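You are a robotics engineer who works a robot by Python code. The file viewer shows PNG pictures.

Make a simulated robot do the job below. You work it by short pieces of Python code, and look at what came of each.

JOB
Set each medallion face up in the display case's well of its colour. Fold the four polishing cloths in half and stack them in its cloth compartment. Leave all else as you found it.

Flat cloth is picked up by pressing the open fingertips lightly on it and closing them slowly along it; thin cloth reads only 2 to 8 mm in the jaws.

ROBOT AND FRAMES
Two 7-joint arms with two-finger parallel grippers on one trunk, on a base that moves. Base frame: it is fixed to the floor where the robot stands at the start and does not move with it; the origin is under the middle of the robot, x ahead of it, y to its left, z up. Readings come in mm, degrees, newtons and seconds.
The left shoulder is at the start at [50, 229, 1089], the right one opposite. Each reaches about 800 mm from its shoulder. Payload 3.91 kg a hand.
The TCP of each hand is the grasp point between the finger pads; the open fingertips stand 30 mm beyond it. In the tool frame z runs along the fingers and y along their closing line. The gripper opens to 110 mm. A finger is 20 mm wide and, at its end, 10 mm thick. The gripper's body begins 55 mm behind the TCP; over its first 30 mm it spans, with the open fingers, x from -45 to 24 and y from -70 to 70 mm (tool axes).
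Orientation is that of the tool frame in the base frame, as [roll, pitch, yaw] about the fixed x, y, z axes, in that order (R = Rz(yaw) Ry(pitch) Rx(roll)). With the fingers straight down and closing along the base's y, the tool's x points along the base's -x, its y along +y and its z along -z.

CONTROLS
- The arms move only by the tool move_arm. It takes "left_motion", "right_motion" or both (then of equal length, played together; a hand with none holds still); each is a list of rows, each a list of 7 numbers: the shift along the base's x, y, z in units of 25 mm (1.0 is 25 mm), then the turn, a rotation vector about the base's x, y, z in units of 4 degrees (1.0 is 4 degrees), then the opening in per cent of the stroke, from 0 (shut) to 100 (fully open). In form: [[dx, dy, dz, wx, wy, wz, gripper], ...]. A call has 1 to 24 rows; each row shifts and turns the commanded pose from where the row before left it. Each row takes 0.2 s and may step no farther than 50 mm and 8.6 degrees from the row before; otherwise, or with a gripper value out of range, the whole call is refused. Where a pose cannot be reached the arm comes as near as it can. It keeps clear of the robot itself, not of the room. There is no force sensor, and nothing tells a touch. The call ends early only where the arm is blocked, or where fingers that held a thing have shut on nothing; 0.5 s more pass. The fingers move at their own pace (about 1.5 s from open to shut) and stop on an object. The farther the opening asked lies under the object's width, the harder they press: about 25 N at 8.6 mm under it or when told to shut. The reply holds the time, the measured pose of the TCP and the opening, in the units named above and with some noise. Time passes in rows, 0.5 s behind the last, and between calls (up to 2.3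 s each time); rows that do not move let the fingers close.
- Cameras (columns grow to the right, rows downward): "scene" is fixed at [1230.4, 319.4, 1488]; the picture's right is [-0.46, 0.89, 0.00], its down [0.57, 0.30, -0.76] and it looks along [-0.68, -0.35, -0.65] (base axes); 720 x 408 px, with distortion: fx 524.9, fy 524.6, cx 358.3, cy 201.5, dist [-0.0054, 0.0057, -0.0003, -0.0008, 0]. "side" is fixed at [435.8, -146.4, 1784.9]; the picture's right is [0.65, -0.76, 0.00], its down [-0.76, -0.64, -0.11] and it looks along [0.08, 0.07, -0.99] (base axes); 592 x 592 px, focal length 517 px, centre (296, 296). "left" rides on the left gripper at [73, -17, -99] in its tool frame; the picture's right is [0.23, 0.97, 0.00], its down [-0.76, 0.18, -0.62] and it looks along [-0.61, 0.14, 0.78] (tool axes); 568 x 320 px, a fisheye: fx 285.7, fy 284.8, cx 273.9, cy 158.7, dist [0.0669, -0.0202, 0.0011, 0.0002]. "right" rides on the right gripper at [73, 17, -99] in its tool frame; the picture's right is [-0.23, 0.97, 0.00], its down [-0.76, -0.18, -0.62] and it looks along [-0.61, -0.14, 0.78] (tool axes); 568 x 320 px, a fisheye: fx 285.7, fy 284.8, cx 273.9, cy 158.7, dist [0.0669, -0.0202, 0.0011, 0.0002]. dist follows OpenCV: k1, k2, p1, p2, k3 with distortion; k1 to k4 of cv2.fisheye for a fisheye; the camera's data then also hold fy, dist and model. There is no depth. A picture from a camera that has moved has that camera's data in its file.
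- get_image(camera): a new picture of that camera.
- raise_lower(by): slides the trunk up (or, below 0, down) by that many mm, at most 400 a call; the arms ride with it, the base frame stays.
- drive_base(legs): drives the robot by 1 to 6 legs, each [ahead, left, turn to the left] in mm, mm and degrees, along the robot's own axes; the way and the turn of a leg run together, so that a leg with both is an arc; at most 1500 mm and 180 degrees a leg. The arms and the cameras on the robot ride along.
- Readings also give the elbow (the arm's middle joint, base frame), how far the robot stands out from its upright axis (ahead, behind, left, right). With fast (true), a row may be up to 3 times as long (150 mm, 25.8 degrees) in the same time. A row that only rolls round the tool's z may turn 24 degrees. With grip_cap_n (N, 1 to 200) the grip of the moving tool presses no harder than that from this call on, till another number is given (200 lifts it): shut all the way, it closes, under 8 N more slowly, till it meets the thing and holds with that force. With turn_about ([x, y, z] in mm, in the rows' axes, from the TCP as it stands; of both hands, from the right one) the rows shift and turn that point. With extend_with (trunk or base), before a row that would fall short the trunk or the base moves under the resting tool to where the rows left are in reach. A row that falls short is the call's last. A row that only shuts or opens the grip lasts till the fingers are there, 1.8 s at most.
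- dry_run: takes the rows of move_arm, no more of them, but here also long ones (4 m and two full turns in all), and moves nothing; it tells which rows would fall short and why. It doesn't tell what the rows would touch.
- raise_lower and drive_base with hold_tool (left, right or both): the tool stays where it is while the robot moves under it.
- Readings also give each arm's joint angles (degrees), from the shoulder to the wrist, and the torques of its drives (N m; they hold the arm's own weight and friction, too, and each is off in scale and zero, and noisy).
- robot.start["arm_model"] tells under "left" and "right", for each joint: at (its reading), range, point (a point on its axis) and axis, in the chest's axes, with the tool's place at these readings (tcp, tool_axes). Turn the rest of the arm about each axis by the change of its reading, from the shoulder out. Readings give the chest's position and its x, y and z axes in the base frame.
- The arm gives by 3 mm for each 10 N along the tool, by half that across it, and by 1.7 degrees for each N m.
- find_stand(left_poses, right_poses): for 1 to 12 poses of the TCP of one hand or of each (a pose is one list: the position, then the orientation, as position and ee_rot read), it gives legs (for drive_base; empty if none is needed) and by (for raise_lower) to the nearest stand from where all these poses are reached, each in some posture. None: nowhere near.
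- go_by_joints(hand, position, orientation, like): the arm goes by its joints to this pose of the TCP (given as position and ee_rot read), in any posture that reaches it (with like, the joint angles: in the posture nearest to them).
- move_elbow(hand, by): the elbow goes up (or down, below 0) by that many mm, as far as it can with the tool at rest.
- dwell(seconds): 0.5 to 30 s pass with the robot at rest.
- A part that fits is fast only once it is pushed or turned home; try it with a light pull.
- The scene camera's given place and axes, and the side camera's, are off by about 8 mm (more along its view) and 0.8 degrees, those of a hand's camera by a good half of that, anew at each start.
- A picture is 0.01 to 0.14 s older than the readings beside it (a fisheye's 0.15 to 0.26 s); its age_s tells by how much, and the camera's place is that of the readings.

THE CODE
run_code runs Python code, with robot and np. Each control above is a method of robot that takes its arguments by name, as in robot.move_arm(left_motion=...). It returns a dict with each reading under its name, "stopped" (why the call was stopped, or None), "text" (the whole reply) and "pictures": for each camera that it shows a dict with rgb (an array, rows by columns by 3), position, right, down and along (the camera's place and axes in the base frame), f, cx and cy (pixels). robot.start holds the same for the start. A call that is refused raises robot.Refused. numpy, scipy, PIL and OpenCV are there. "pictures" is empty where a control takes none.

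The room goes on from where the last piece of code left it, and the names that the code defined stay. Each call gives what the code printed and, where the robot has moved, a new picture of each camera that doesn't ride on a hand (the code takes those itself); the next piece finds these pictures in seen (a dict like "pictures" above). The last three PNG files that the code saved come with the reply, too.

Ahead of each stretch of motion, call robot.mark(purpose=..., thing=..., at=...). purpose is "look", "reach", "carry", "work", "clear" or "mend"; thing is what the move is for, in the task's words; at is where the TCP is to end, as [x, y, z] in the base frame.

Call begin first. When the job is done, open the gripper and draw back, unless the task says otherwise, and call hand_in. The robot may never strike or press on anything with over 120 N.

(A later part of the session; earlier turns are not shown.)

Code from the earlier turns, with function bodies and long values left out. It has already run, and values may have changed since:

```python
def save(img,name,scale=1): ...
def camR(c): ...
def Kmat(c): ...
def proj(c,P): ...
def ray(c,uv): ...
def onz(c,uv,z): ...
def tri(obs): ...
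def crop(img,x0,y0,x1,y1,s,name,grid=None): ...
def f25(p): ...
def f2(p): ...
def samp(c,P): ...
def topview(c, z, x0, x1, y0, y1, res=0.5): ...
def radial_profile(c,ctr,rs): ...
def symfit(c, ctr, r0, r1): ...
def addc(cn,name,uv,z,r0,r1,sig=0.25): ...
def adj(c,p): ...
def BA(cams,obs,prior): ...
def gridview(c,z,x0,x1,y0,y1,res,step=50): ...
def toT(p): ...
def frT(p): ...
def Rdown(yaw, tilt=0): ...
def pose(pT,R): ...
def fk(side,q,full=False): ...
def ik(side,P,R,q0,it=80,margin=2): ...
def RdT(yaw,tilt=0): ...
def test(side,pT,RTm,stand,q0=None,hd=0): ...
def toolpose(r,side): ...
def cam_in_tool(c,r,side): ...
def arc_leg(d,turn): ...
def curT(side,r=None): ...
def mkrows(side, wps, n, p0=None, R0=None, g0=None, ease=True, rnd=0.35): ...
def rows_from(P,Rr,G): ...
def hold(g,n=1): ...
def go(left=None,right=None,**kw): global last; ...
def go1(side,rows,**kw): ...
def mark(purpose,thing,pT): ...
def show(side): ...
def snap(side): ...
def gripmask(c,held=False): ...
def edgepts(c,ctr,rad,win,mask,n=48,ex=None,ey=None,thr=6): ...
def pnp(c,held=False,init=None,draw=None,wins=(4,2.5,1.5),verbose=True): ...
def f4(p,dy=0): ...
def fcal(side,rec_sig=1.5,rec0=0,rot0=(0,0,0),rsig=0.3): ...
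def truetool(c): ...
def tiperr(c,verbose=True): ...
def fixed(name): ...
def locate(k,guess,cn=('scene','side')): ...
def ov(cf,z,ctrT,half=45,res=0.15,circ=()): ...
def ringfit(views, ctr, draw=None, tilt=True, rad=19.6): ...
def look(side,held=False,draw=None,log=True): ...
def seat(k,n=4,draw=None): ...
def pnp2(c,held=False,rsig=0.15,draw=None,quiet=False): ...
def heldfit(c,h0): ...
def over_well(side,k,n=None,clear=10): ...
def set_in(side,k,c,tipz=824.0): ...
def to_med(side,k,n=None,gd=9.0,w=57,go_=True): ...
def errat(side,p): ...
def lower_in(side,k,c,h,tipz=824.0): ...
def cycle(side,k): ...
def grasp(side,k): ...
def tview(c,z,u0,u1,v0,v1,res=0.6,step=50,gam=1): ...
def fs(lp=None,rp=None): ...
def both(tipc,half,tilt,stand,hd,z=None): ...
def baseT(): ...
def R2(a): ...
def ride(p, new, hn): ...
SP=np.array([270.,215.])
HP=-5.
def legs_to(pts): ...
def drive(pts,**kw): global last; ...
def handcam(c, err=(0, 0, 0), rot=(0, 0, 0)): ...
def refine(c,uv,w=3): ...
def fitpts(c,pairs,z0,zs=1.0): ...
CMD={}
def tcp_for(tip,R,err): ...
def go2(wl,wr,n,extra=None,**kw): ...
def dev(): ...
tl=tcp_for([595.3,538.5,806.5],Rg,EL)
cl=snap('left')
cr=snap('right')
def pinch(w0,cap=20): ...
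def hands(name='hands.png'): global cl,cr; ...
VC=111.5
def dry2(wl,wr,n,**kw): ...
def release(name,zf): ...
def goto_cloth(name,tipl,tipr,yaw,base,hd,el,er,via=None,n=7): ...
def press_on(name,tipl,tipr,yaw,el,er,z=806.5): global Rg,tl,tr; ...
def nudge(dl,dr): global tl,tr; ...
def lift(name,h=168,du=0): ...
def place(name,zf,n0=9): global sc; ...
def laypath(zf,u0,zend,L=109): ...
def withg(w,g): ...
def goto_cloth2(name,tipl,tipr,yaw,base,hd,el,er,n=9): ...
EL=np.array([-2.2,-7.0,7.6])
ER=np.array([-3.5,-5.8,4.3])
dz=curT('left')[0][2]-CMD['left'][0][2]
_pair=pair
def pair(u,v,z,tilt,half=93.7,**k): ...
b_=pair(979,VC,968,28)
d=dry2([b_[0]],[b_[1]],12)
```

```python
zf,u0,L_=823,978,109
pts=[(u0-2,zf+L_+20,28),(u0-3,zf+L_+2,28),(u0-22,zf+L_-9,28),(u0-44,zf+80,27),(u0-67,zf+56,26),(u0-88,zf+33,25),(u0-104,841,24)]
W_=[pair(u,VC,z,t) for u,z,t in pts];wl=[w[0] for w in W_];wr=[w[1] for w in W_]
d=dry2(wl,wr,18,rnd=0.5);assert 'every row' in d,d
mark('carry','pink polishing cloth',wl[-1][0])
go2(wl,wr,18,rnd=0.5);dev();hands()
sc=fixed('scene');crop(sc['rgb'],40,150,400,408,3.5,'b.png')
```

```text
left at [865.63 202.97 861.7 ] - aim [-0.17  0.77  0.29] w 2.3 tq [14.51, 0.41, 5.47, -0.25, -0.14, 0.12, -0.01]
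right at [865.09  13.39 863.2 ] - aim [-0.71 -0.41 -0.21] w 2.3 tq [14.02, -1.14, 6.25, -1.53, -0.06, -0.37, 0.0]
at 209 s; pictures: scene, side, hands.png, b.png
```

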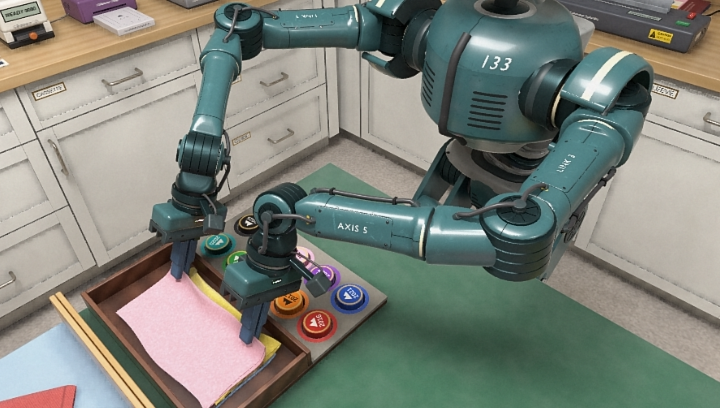

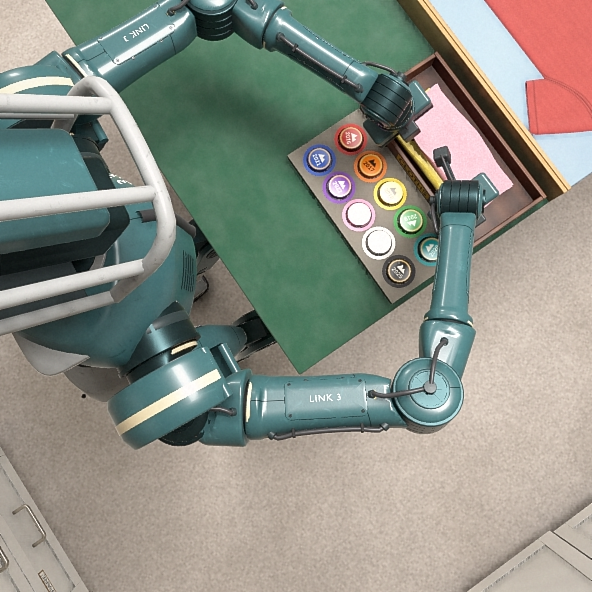

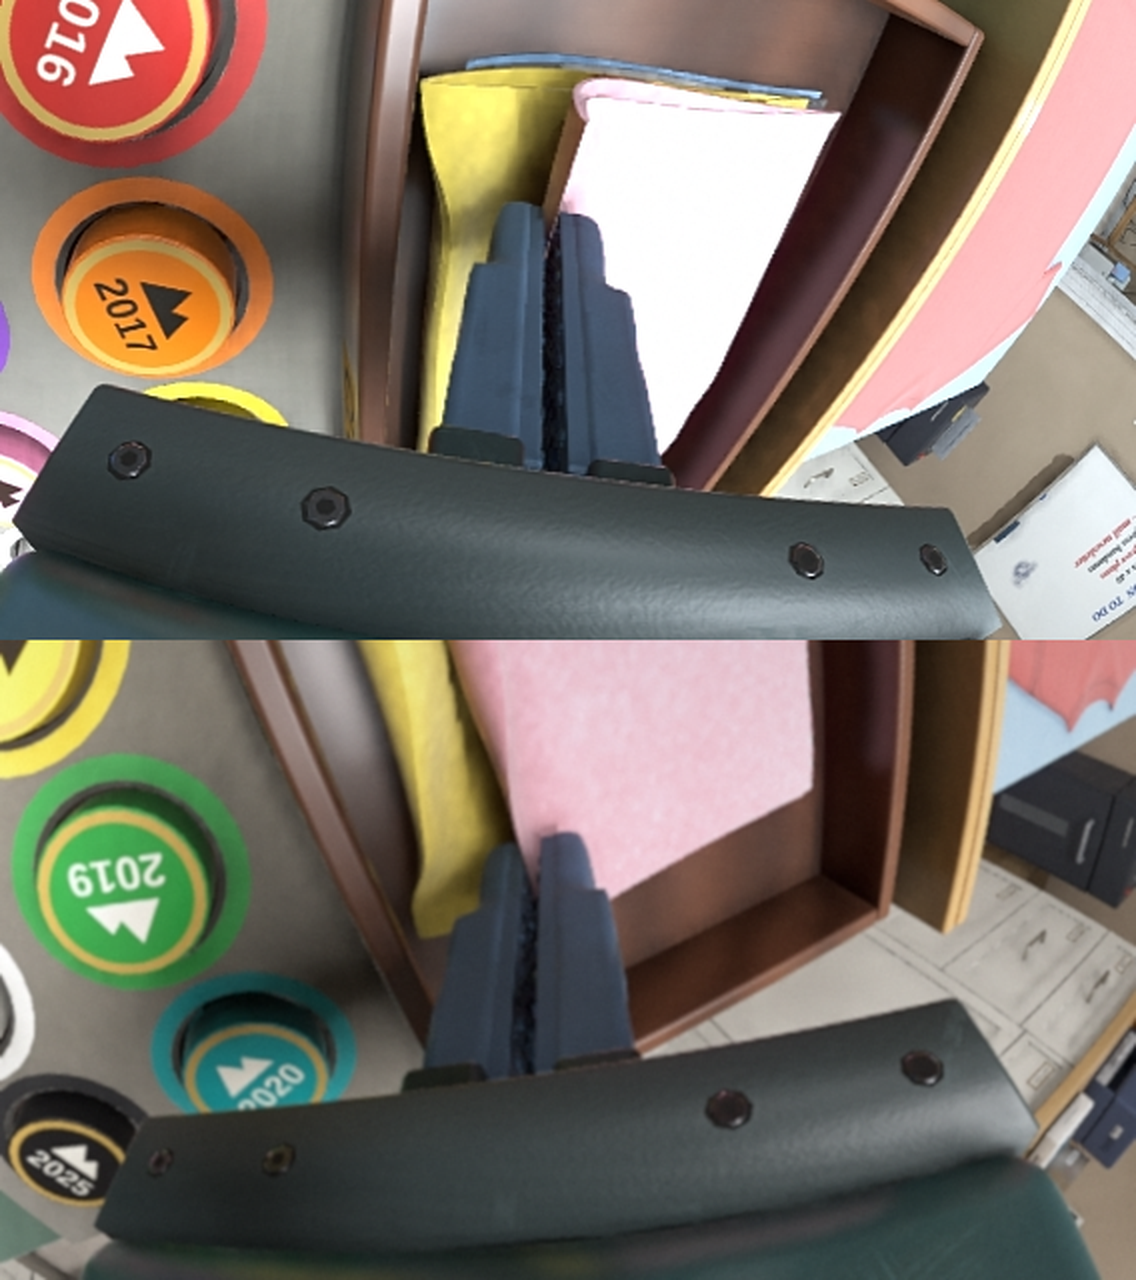

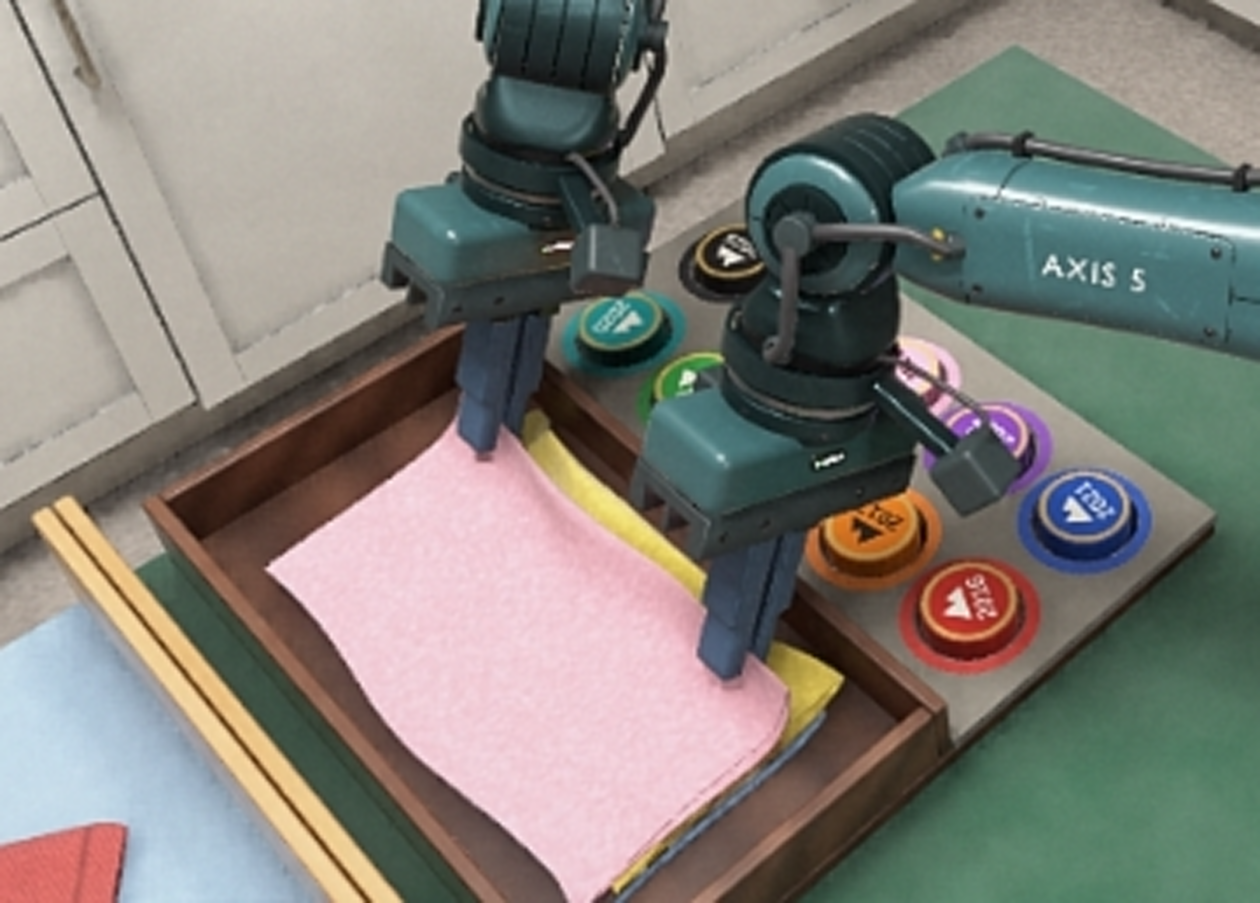

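```python
release('pink polishing cloth',823);hands('a.png')
sd=fixed('side');sc=fixed('scene')
save(np.vstack([tview(sc,826,820,1000,-90,320,0.4,step=50),tview(sd,826,820,1000,-90,320,0.4,step=50)]),'c.png')
crop(sc['rgb'],100,235,300,408,6,'b.png')
```

```text
left at [851.22 202.96 931.  ] - aim [-0.58  0.76 -0.41] w 46.5 tq [14.76, 0.48, 6.23, -0.05, -0.21, 0.08, -0.03]
right at [851.42  14.11 933.4 ] - aim [-0.38  0.31 -0.01] w 48.8 tq [14.11, -0.68, 6.39, -1.57, -0.13, -0.37, 0.09]
at 212 s; pictures: scene, side, a.png, c.png, b.png
```

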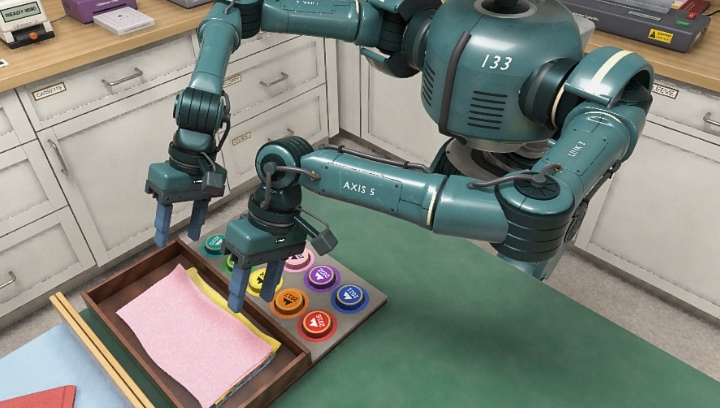

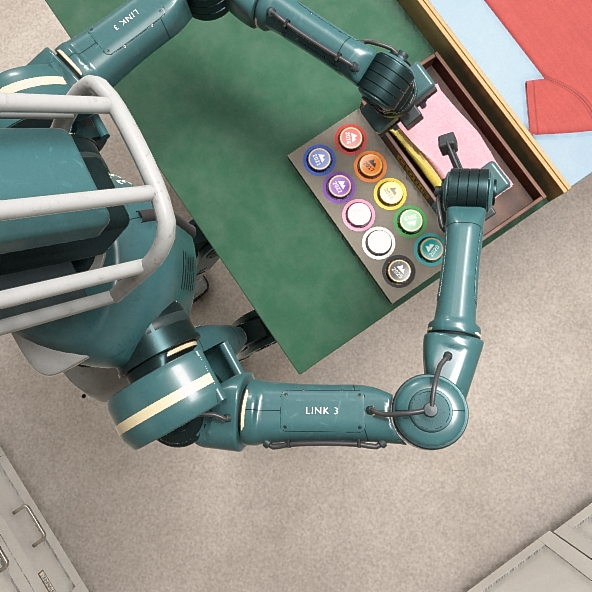

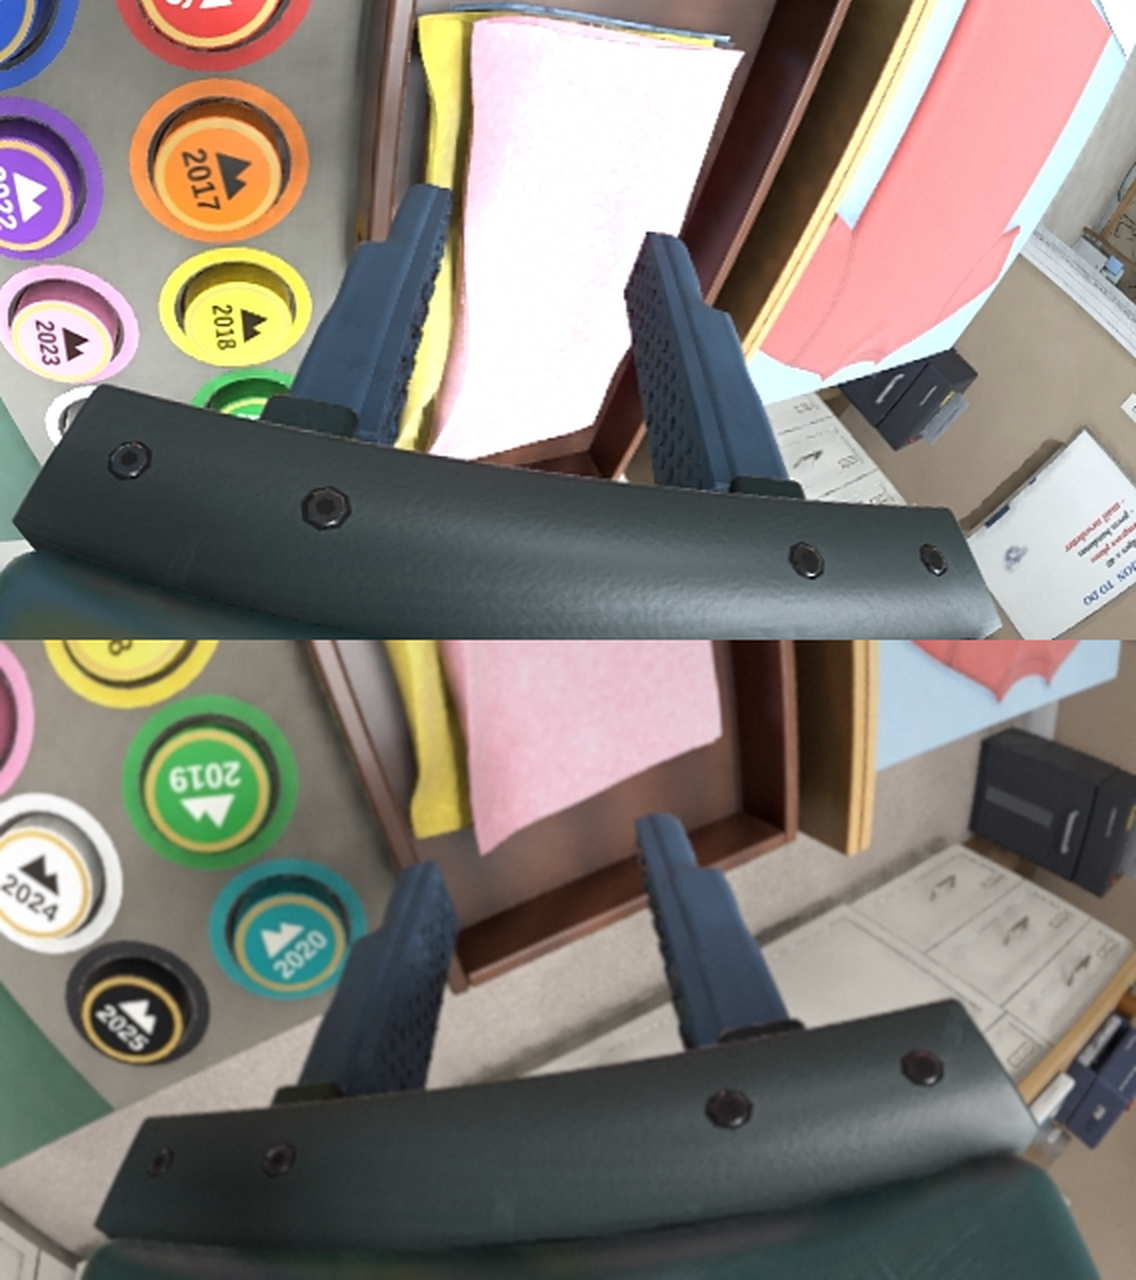

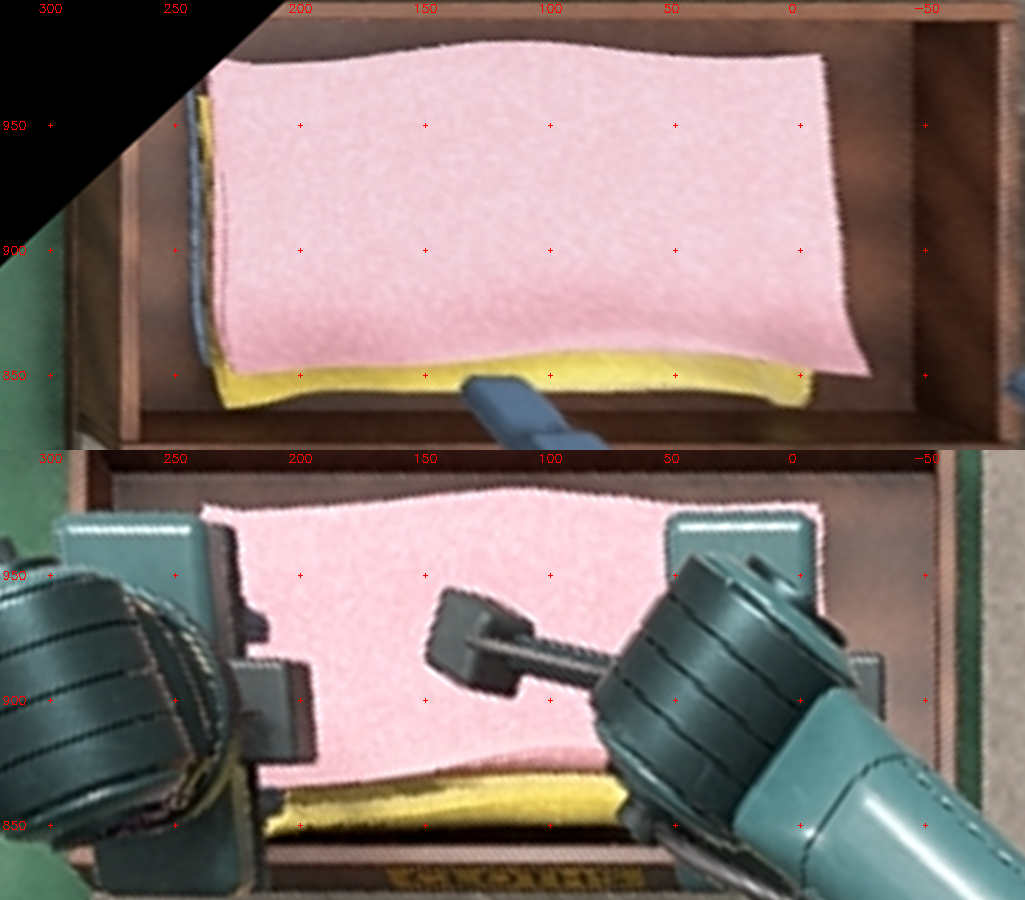

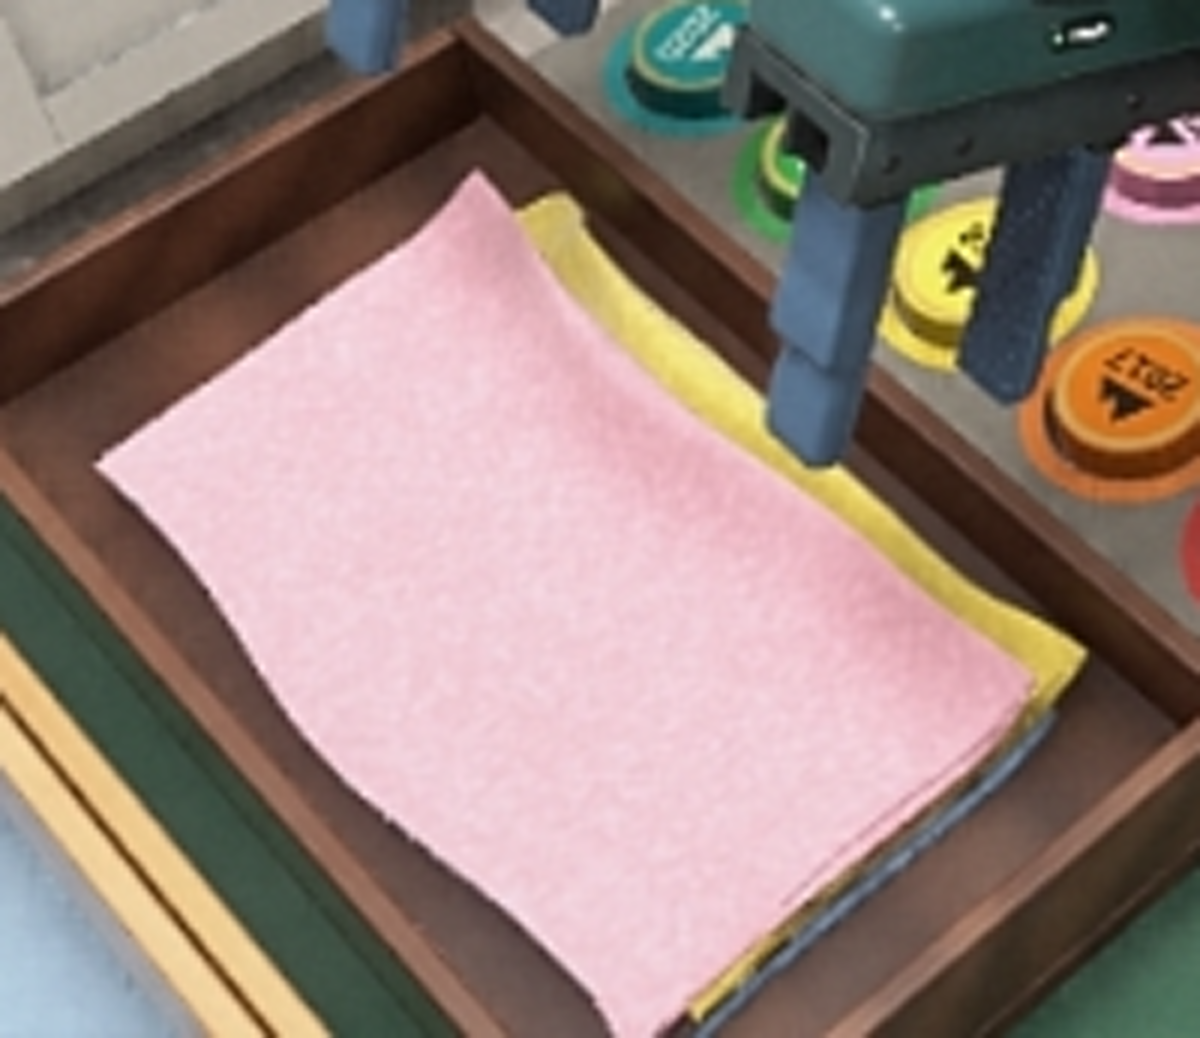

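```python
import inspect
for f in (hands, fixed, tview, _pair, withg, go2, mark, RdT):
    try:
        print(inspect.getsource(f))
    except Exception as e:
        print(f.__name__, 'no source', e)
print(CMD)
hands('pinkchk')
```

```text
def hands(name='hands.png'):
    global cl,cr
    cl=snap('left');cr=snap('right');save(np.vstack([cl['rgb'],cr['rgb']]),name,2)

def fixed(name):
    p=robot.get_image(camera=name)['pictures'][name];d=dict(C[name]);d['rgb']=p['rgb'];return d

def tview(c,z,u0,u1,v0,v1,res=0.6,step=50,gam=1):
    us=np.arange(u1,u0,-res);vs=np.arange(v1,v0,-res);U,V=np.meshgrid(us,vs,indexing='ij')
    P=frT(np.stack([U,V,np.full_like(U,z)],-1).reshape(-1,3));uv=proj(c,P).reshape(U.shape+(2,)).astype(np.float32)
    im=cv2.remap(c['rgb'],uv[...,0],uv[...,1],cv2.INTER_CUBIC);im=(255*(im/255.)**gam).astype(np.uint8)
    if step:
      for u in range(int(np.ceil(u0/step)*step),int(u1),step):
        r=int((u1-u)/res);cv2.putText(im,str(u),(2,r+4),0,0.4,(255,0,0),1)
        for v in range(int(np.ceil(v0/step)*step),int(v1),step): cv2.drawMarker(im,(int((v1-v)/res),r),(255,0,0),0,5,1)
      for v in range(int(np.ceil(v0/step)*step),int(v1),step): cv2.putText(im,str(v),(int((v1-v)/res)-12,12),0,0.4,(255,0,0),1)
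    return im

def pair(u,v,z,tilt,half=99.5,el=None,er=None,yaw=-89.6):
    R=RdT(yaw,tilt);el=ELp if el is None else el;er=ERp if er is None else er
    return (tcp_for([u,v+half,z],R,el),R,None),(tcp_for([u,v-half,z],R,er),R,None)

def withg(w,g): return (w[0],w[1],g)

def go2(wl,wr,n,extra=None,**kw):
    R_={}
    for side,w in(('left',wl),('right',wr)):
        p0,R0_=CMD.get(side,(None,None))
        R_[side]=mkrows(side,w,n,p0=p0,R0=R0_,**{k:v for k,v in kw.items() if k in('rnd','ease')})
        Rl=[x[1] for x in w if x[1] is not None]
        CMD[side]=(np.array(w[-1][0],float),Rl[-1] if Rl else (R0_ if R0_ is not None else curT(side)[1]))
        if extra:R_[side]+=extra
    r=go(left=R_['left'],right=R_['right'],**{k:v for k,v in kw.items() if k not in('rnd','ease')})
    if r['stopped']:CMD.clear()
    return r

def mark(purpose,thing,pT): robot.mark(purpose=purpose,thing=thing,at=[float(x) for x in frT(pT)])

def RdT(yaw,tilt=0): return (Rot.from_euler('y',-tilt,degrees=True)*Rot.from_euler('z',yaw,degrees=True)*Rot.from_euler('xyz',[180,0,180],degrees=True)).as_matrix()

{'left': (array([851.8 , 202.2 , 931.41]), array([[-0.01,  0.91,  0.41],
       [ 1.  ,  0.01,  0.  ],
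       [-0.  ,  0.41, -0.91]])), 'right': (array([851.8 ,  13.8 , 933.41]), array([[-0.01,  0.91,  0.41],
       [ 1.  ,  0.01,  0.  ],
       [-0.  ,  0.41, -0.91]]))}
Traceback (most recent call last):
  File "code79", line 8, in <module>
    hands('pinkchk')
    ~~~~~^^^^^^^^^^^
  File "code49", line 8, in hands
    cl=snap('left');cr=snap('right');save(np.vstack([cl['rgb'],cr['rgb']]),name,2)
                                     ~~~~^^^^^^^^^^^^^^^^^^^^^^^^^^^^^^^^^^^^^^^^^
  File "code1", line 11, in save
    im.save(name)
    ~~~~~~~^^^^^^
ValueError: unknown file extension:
at 212 s; pictures: none, as the robot has not moved
```

```python
hands('pinkchk.png')
sc=fixed('scene');sd=fixed('side')
save(sc['rgb'],'sc.png',2)
save(tview(sd,840,700,1080,-150,700,res=0.7),'sdv.png',1)
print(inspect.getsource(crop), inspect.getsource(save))
```

```text
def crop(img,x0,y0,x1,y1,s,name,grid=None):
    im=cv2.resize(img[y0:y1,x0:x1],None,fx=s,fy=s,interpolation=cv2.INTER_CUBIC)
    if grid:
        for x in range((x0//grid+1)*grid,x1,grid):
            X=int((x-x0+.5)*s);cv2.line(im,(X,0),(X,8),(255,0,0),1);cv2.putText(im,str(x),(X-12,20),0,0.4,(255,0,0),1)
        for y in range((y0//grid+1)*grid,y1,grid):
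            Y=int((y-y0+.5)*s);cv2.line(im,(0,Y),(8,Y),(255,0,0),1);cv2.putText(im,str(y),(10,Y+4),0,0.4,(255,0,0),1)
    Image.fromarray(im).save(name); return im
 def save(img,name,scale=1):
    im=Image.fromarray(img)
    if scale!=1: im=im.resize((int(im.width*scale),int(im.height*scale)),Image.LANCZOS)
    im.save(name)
at 212 s; pictures: pinkchk.png, sc.png, sdv.png
```

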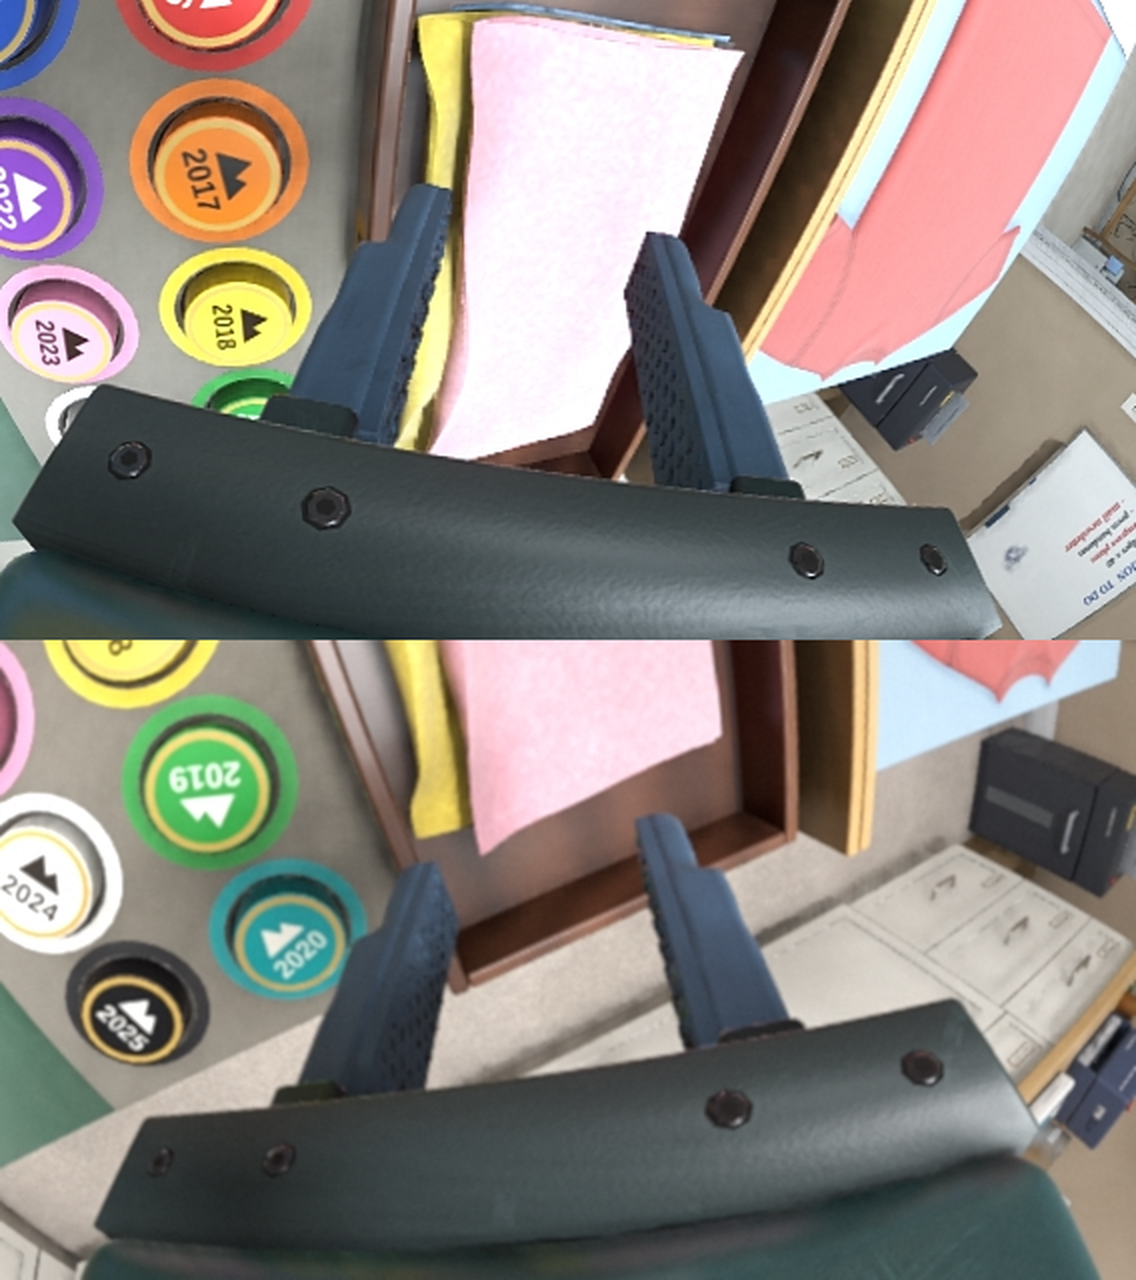

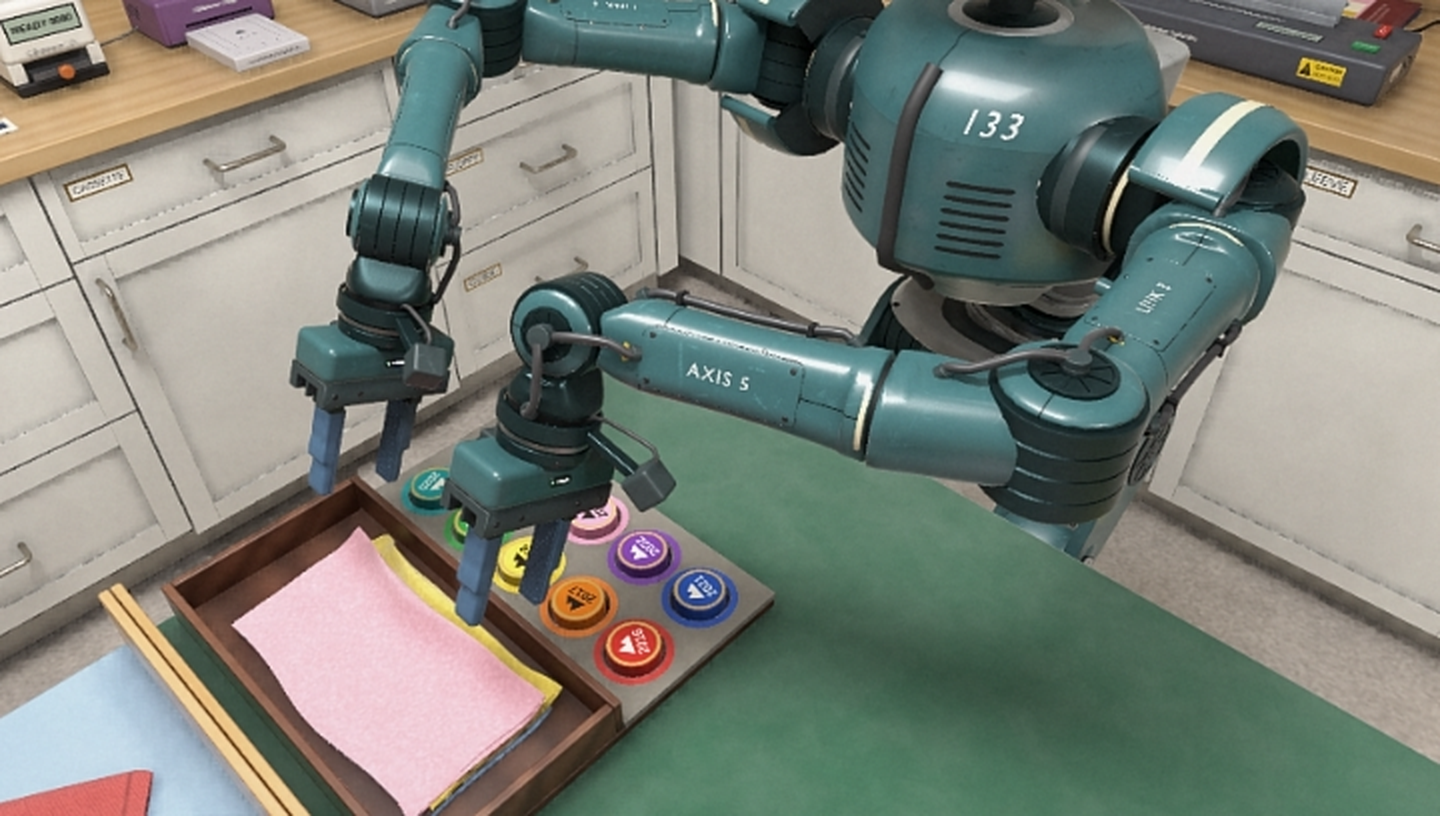

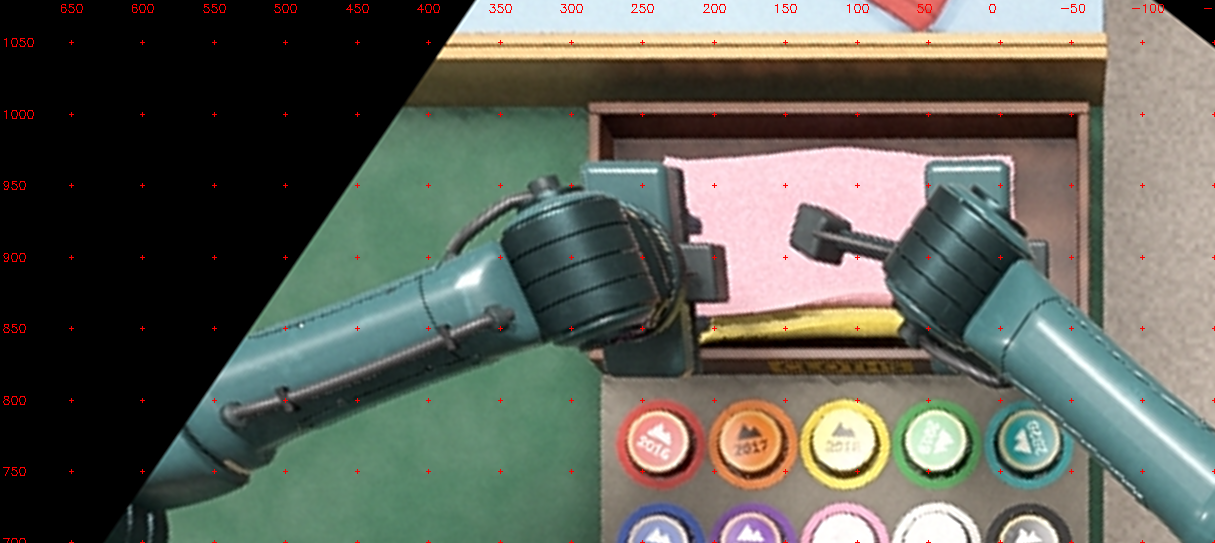

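```python
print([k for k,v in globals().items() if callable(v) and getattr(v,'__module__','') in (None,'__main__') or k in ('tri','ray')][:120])
a=crop(sc['rgb'],100,240,320,408,5,'c1.png',grid=20)
b=crop(cr['rgb'],170,0,410,170,5,'c2.png',grid=20)
c=crop(cl['rgb'],180,0,420,250,4,'c3.png',grid=20)
```

```text
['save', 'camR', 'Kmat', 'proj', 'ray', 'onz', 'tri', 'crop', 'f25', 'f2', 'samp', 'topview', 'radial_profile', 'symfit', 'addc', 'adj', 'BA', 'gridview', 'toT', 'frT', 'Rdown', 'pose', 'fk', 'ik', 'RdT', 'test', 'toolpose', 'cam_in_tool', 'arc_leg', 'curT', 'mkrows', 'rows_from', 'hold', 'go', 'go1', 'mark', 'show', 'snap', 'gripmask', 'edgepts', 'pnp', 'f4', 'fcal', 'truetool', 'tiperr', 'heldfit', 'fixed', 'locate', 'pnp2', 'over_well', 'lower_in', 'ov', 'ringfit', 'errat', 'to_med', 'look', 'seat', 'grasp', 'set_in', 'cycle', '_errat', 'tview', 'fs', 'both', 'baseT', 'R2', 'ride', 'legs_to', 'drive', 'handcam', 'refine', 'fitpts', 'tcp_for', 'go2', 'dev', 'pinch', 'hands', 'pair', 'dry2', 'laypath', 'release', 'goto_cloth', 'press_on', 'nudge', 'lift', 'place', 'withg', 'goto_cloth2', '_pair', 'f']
at 212 s; pictures: c1.png, c2.png, c3.png
```

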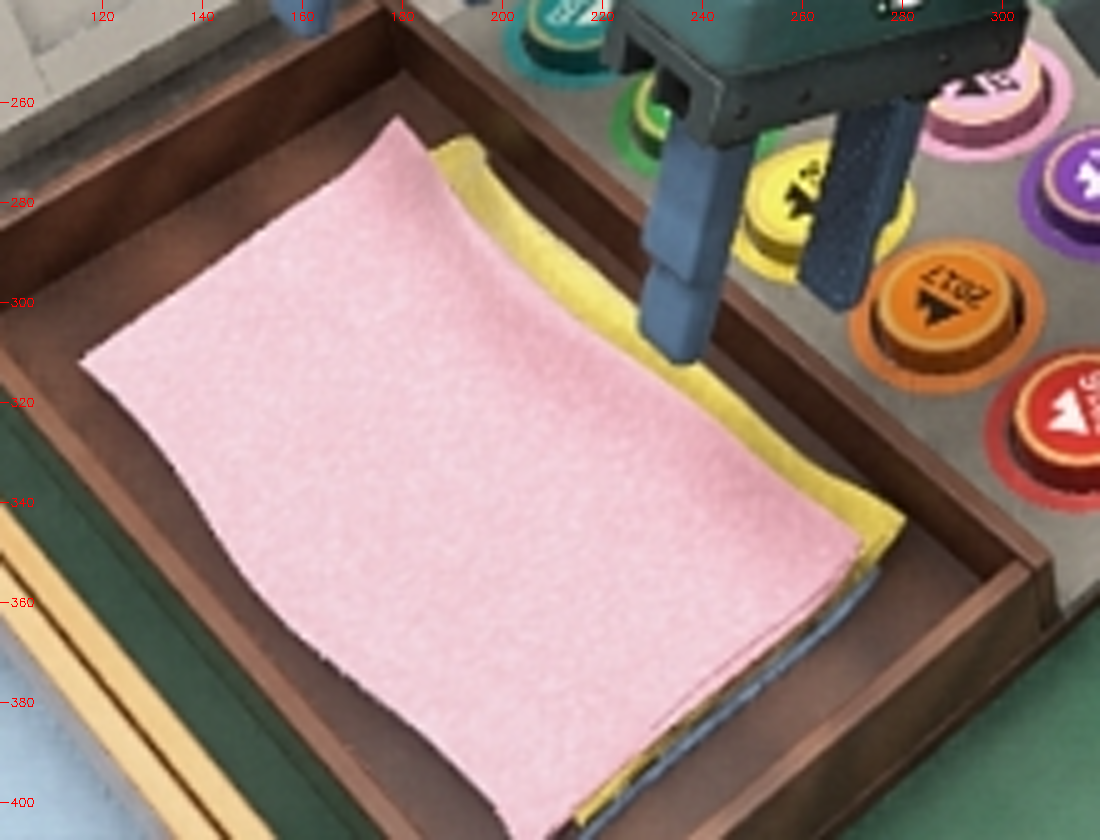

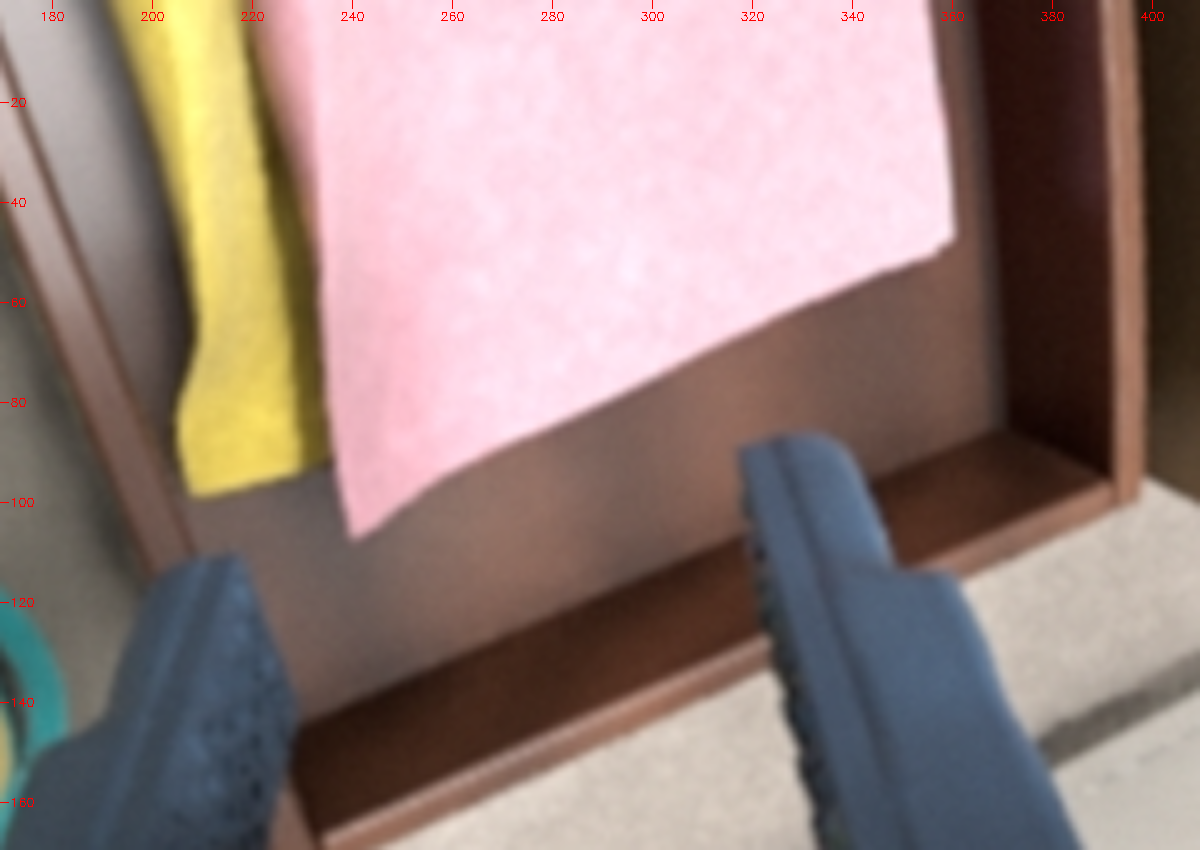

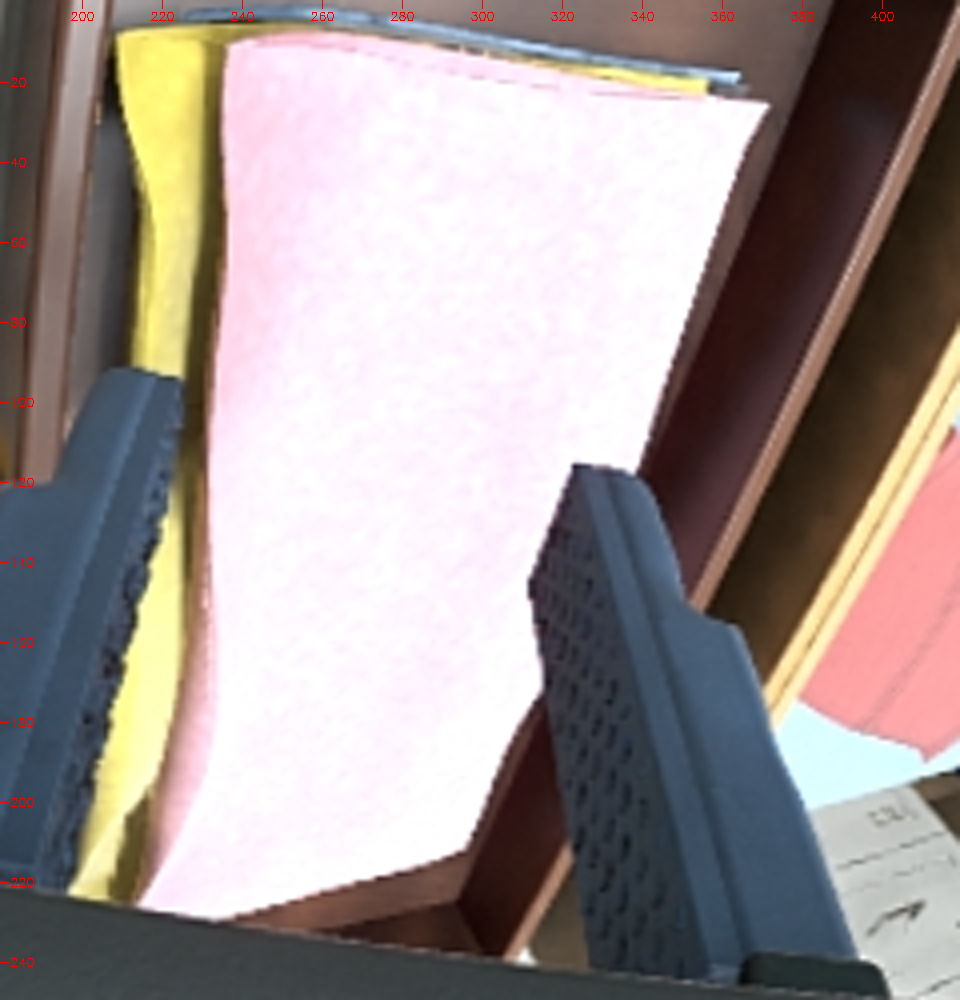

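```python
def T3(*a):
    r=tri(list(a)); p=r[0] if isinstance(r,tuple) else r
    return np.round(toT(p),1), (r[1] if isinstance(r,tuple) else None)
try:
    print('pink R fold',T3((sc,(179.3,262.8)),(cr,(240.5,107.5))))
    print('yellow R fold',T3((sc,(193,267)),(cr,(208,98.5))))
    print('pink R far',T3((sc,(115.5,311.5)),(cr,(360.5,47))))
    print('rim R near inner',T3((sc,(175.5,244)),(cr,(233,166))))
    print('floor R near',T3((sc,(180,253.5)),(cr,(228,146))))
    print('pink L fold',T3((sc,(271.5,348)),(cl,(236,10))))
    print('yellow L fold',T3((sc,(280.5,343)),(cl,(208.5,7.5))))
except Exception as e:
    print(e)
```

```text
pink R fold (array([859.1,  -0.3, 852.3]), [0.6744127974472252, 0.6744127974469574])
yellow R fold (array([841.8,   8.1, 834.7]), [0.9044017646857612, 0.9044017646857351])
pink R far (array([978.8,   3.4, 835.8]), [1.9266692546872857, 1.9266692546871849])
rim R near inner (array([839. , -43.9, 852.5]), [0.8553243109445008, 0.8553243109443811])
floor R near (array([841.6, -32.5, 839.5]), [0.17308728534056111, 0.17308728534047774])
pink L fold (array([856.6, 239.9, 842.3]), [3.554338498443391, 3.554338498443448])
yellow L fold (array([840.3, 239.3, 837.6]), [2.994087125269351, 2.9940871252693393])
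at 212 s; pictures: none, as the robot has not moved
```

```python
u=867
a_=_pair(u,VC,872,0,half=94); b_=_pair(u,VC,829,0,half=94)
wl=[withg(a_[0],4),withg(b_[0],4)]; wr=[withg(a_[1],4),withg(b_[1],4)]
print(b_[0][0],b_[1][0])
print(dry2(wl,wr,10))
```

```text
[871.  211.5 852. ] [871.   22.5 854. ]
every row is in reach
at 212 s; pictures: scene, side
```

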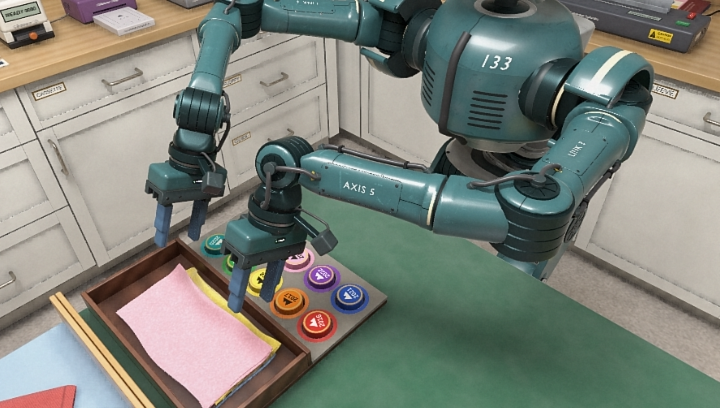

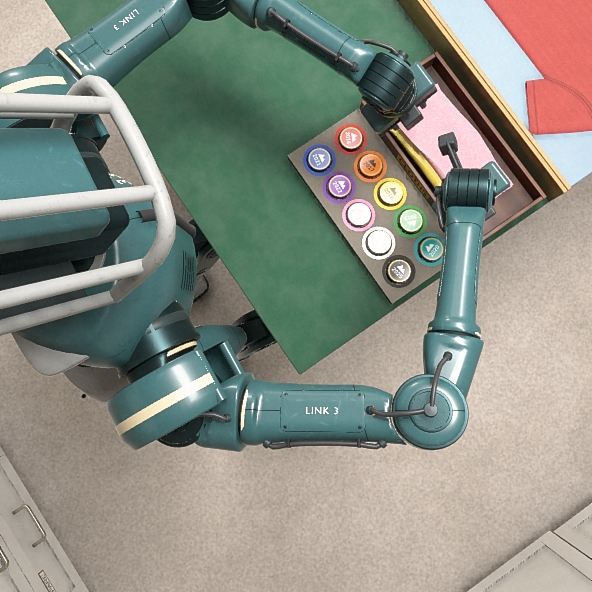

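```python
mark('work','pink polishing cloth (press its fold flat on the stack)',b_[0][0])
r=go2(wl,wr,10)
print(r['stopped']);show('left');show('right')
hands('press.png')
```

```text
None
left T [870.22 212.73 851.7 ] rot [ -0.     0.   -89.78] w 4.0 q [83.6, 2.9, -85.7, 43.8, 82.7, -88.2, -44.1] tq [15.85, 0.72, 4.14, 1.15, 0.08, -0.05, 0.09]
right T [870.92  22.77 854.2 ] rot [ -0.     0.   -89.38] w 4.3 q [91.7, 14.6, -105.1, 48.3, -78.9, 80.3, -62.9] tq [14.61, -0.32, 4.16, -0.82, 0.26, -0.14, 0.04]
at 215 s; pictures: scene, side, press.png
```

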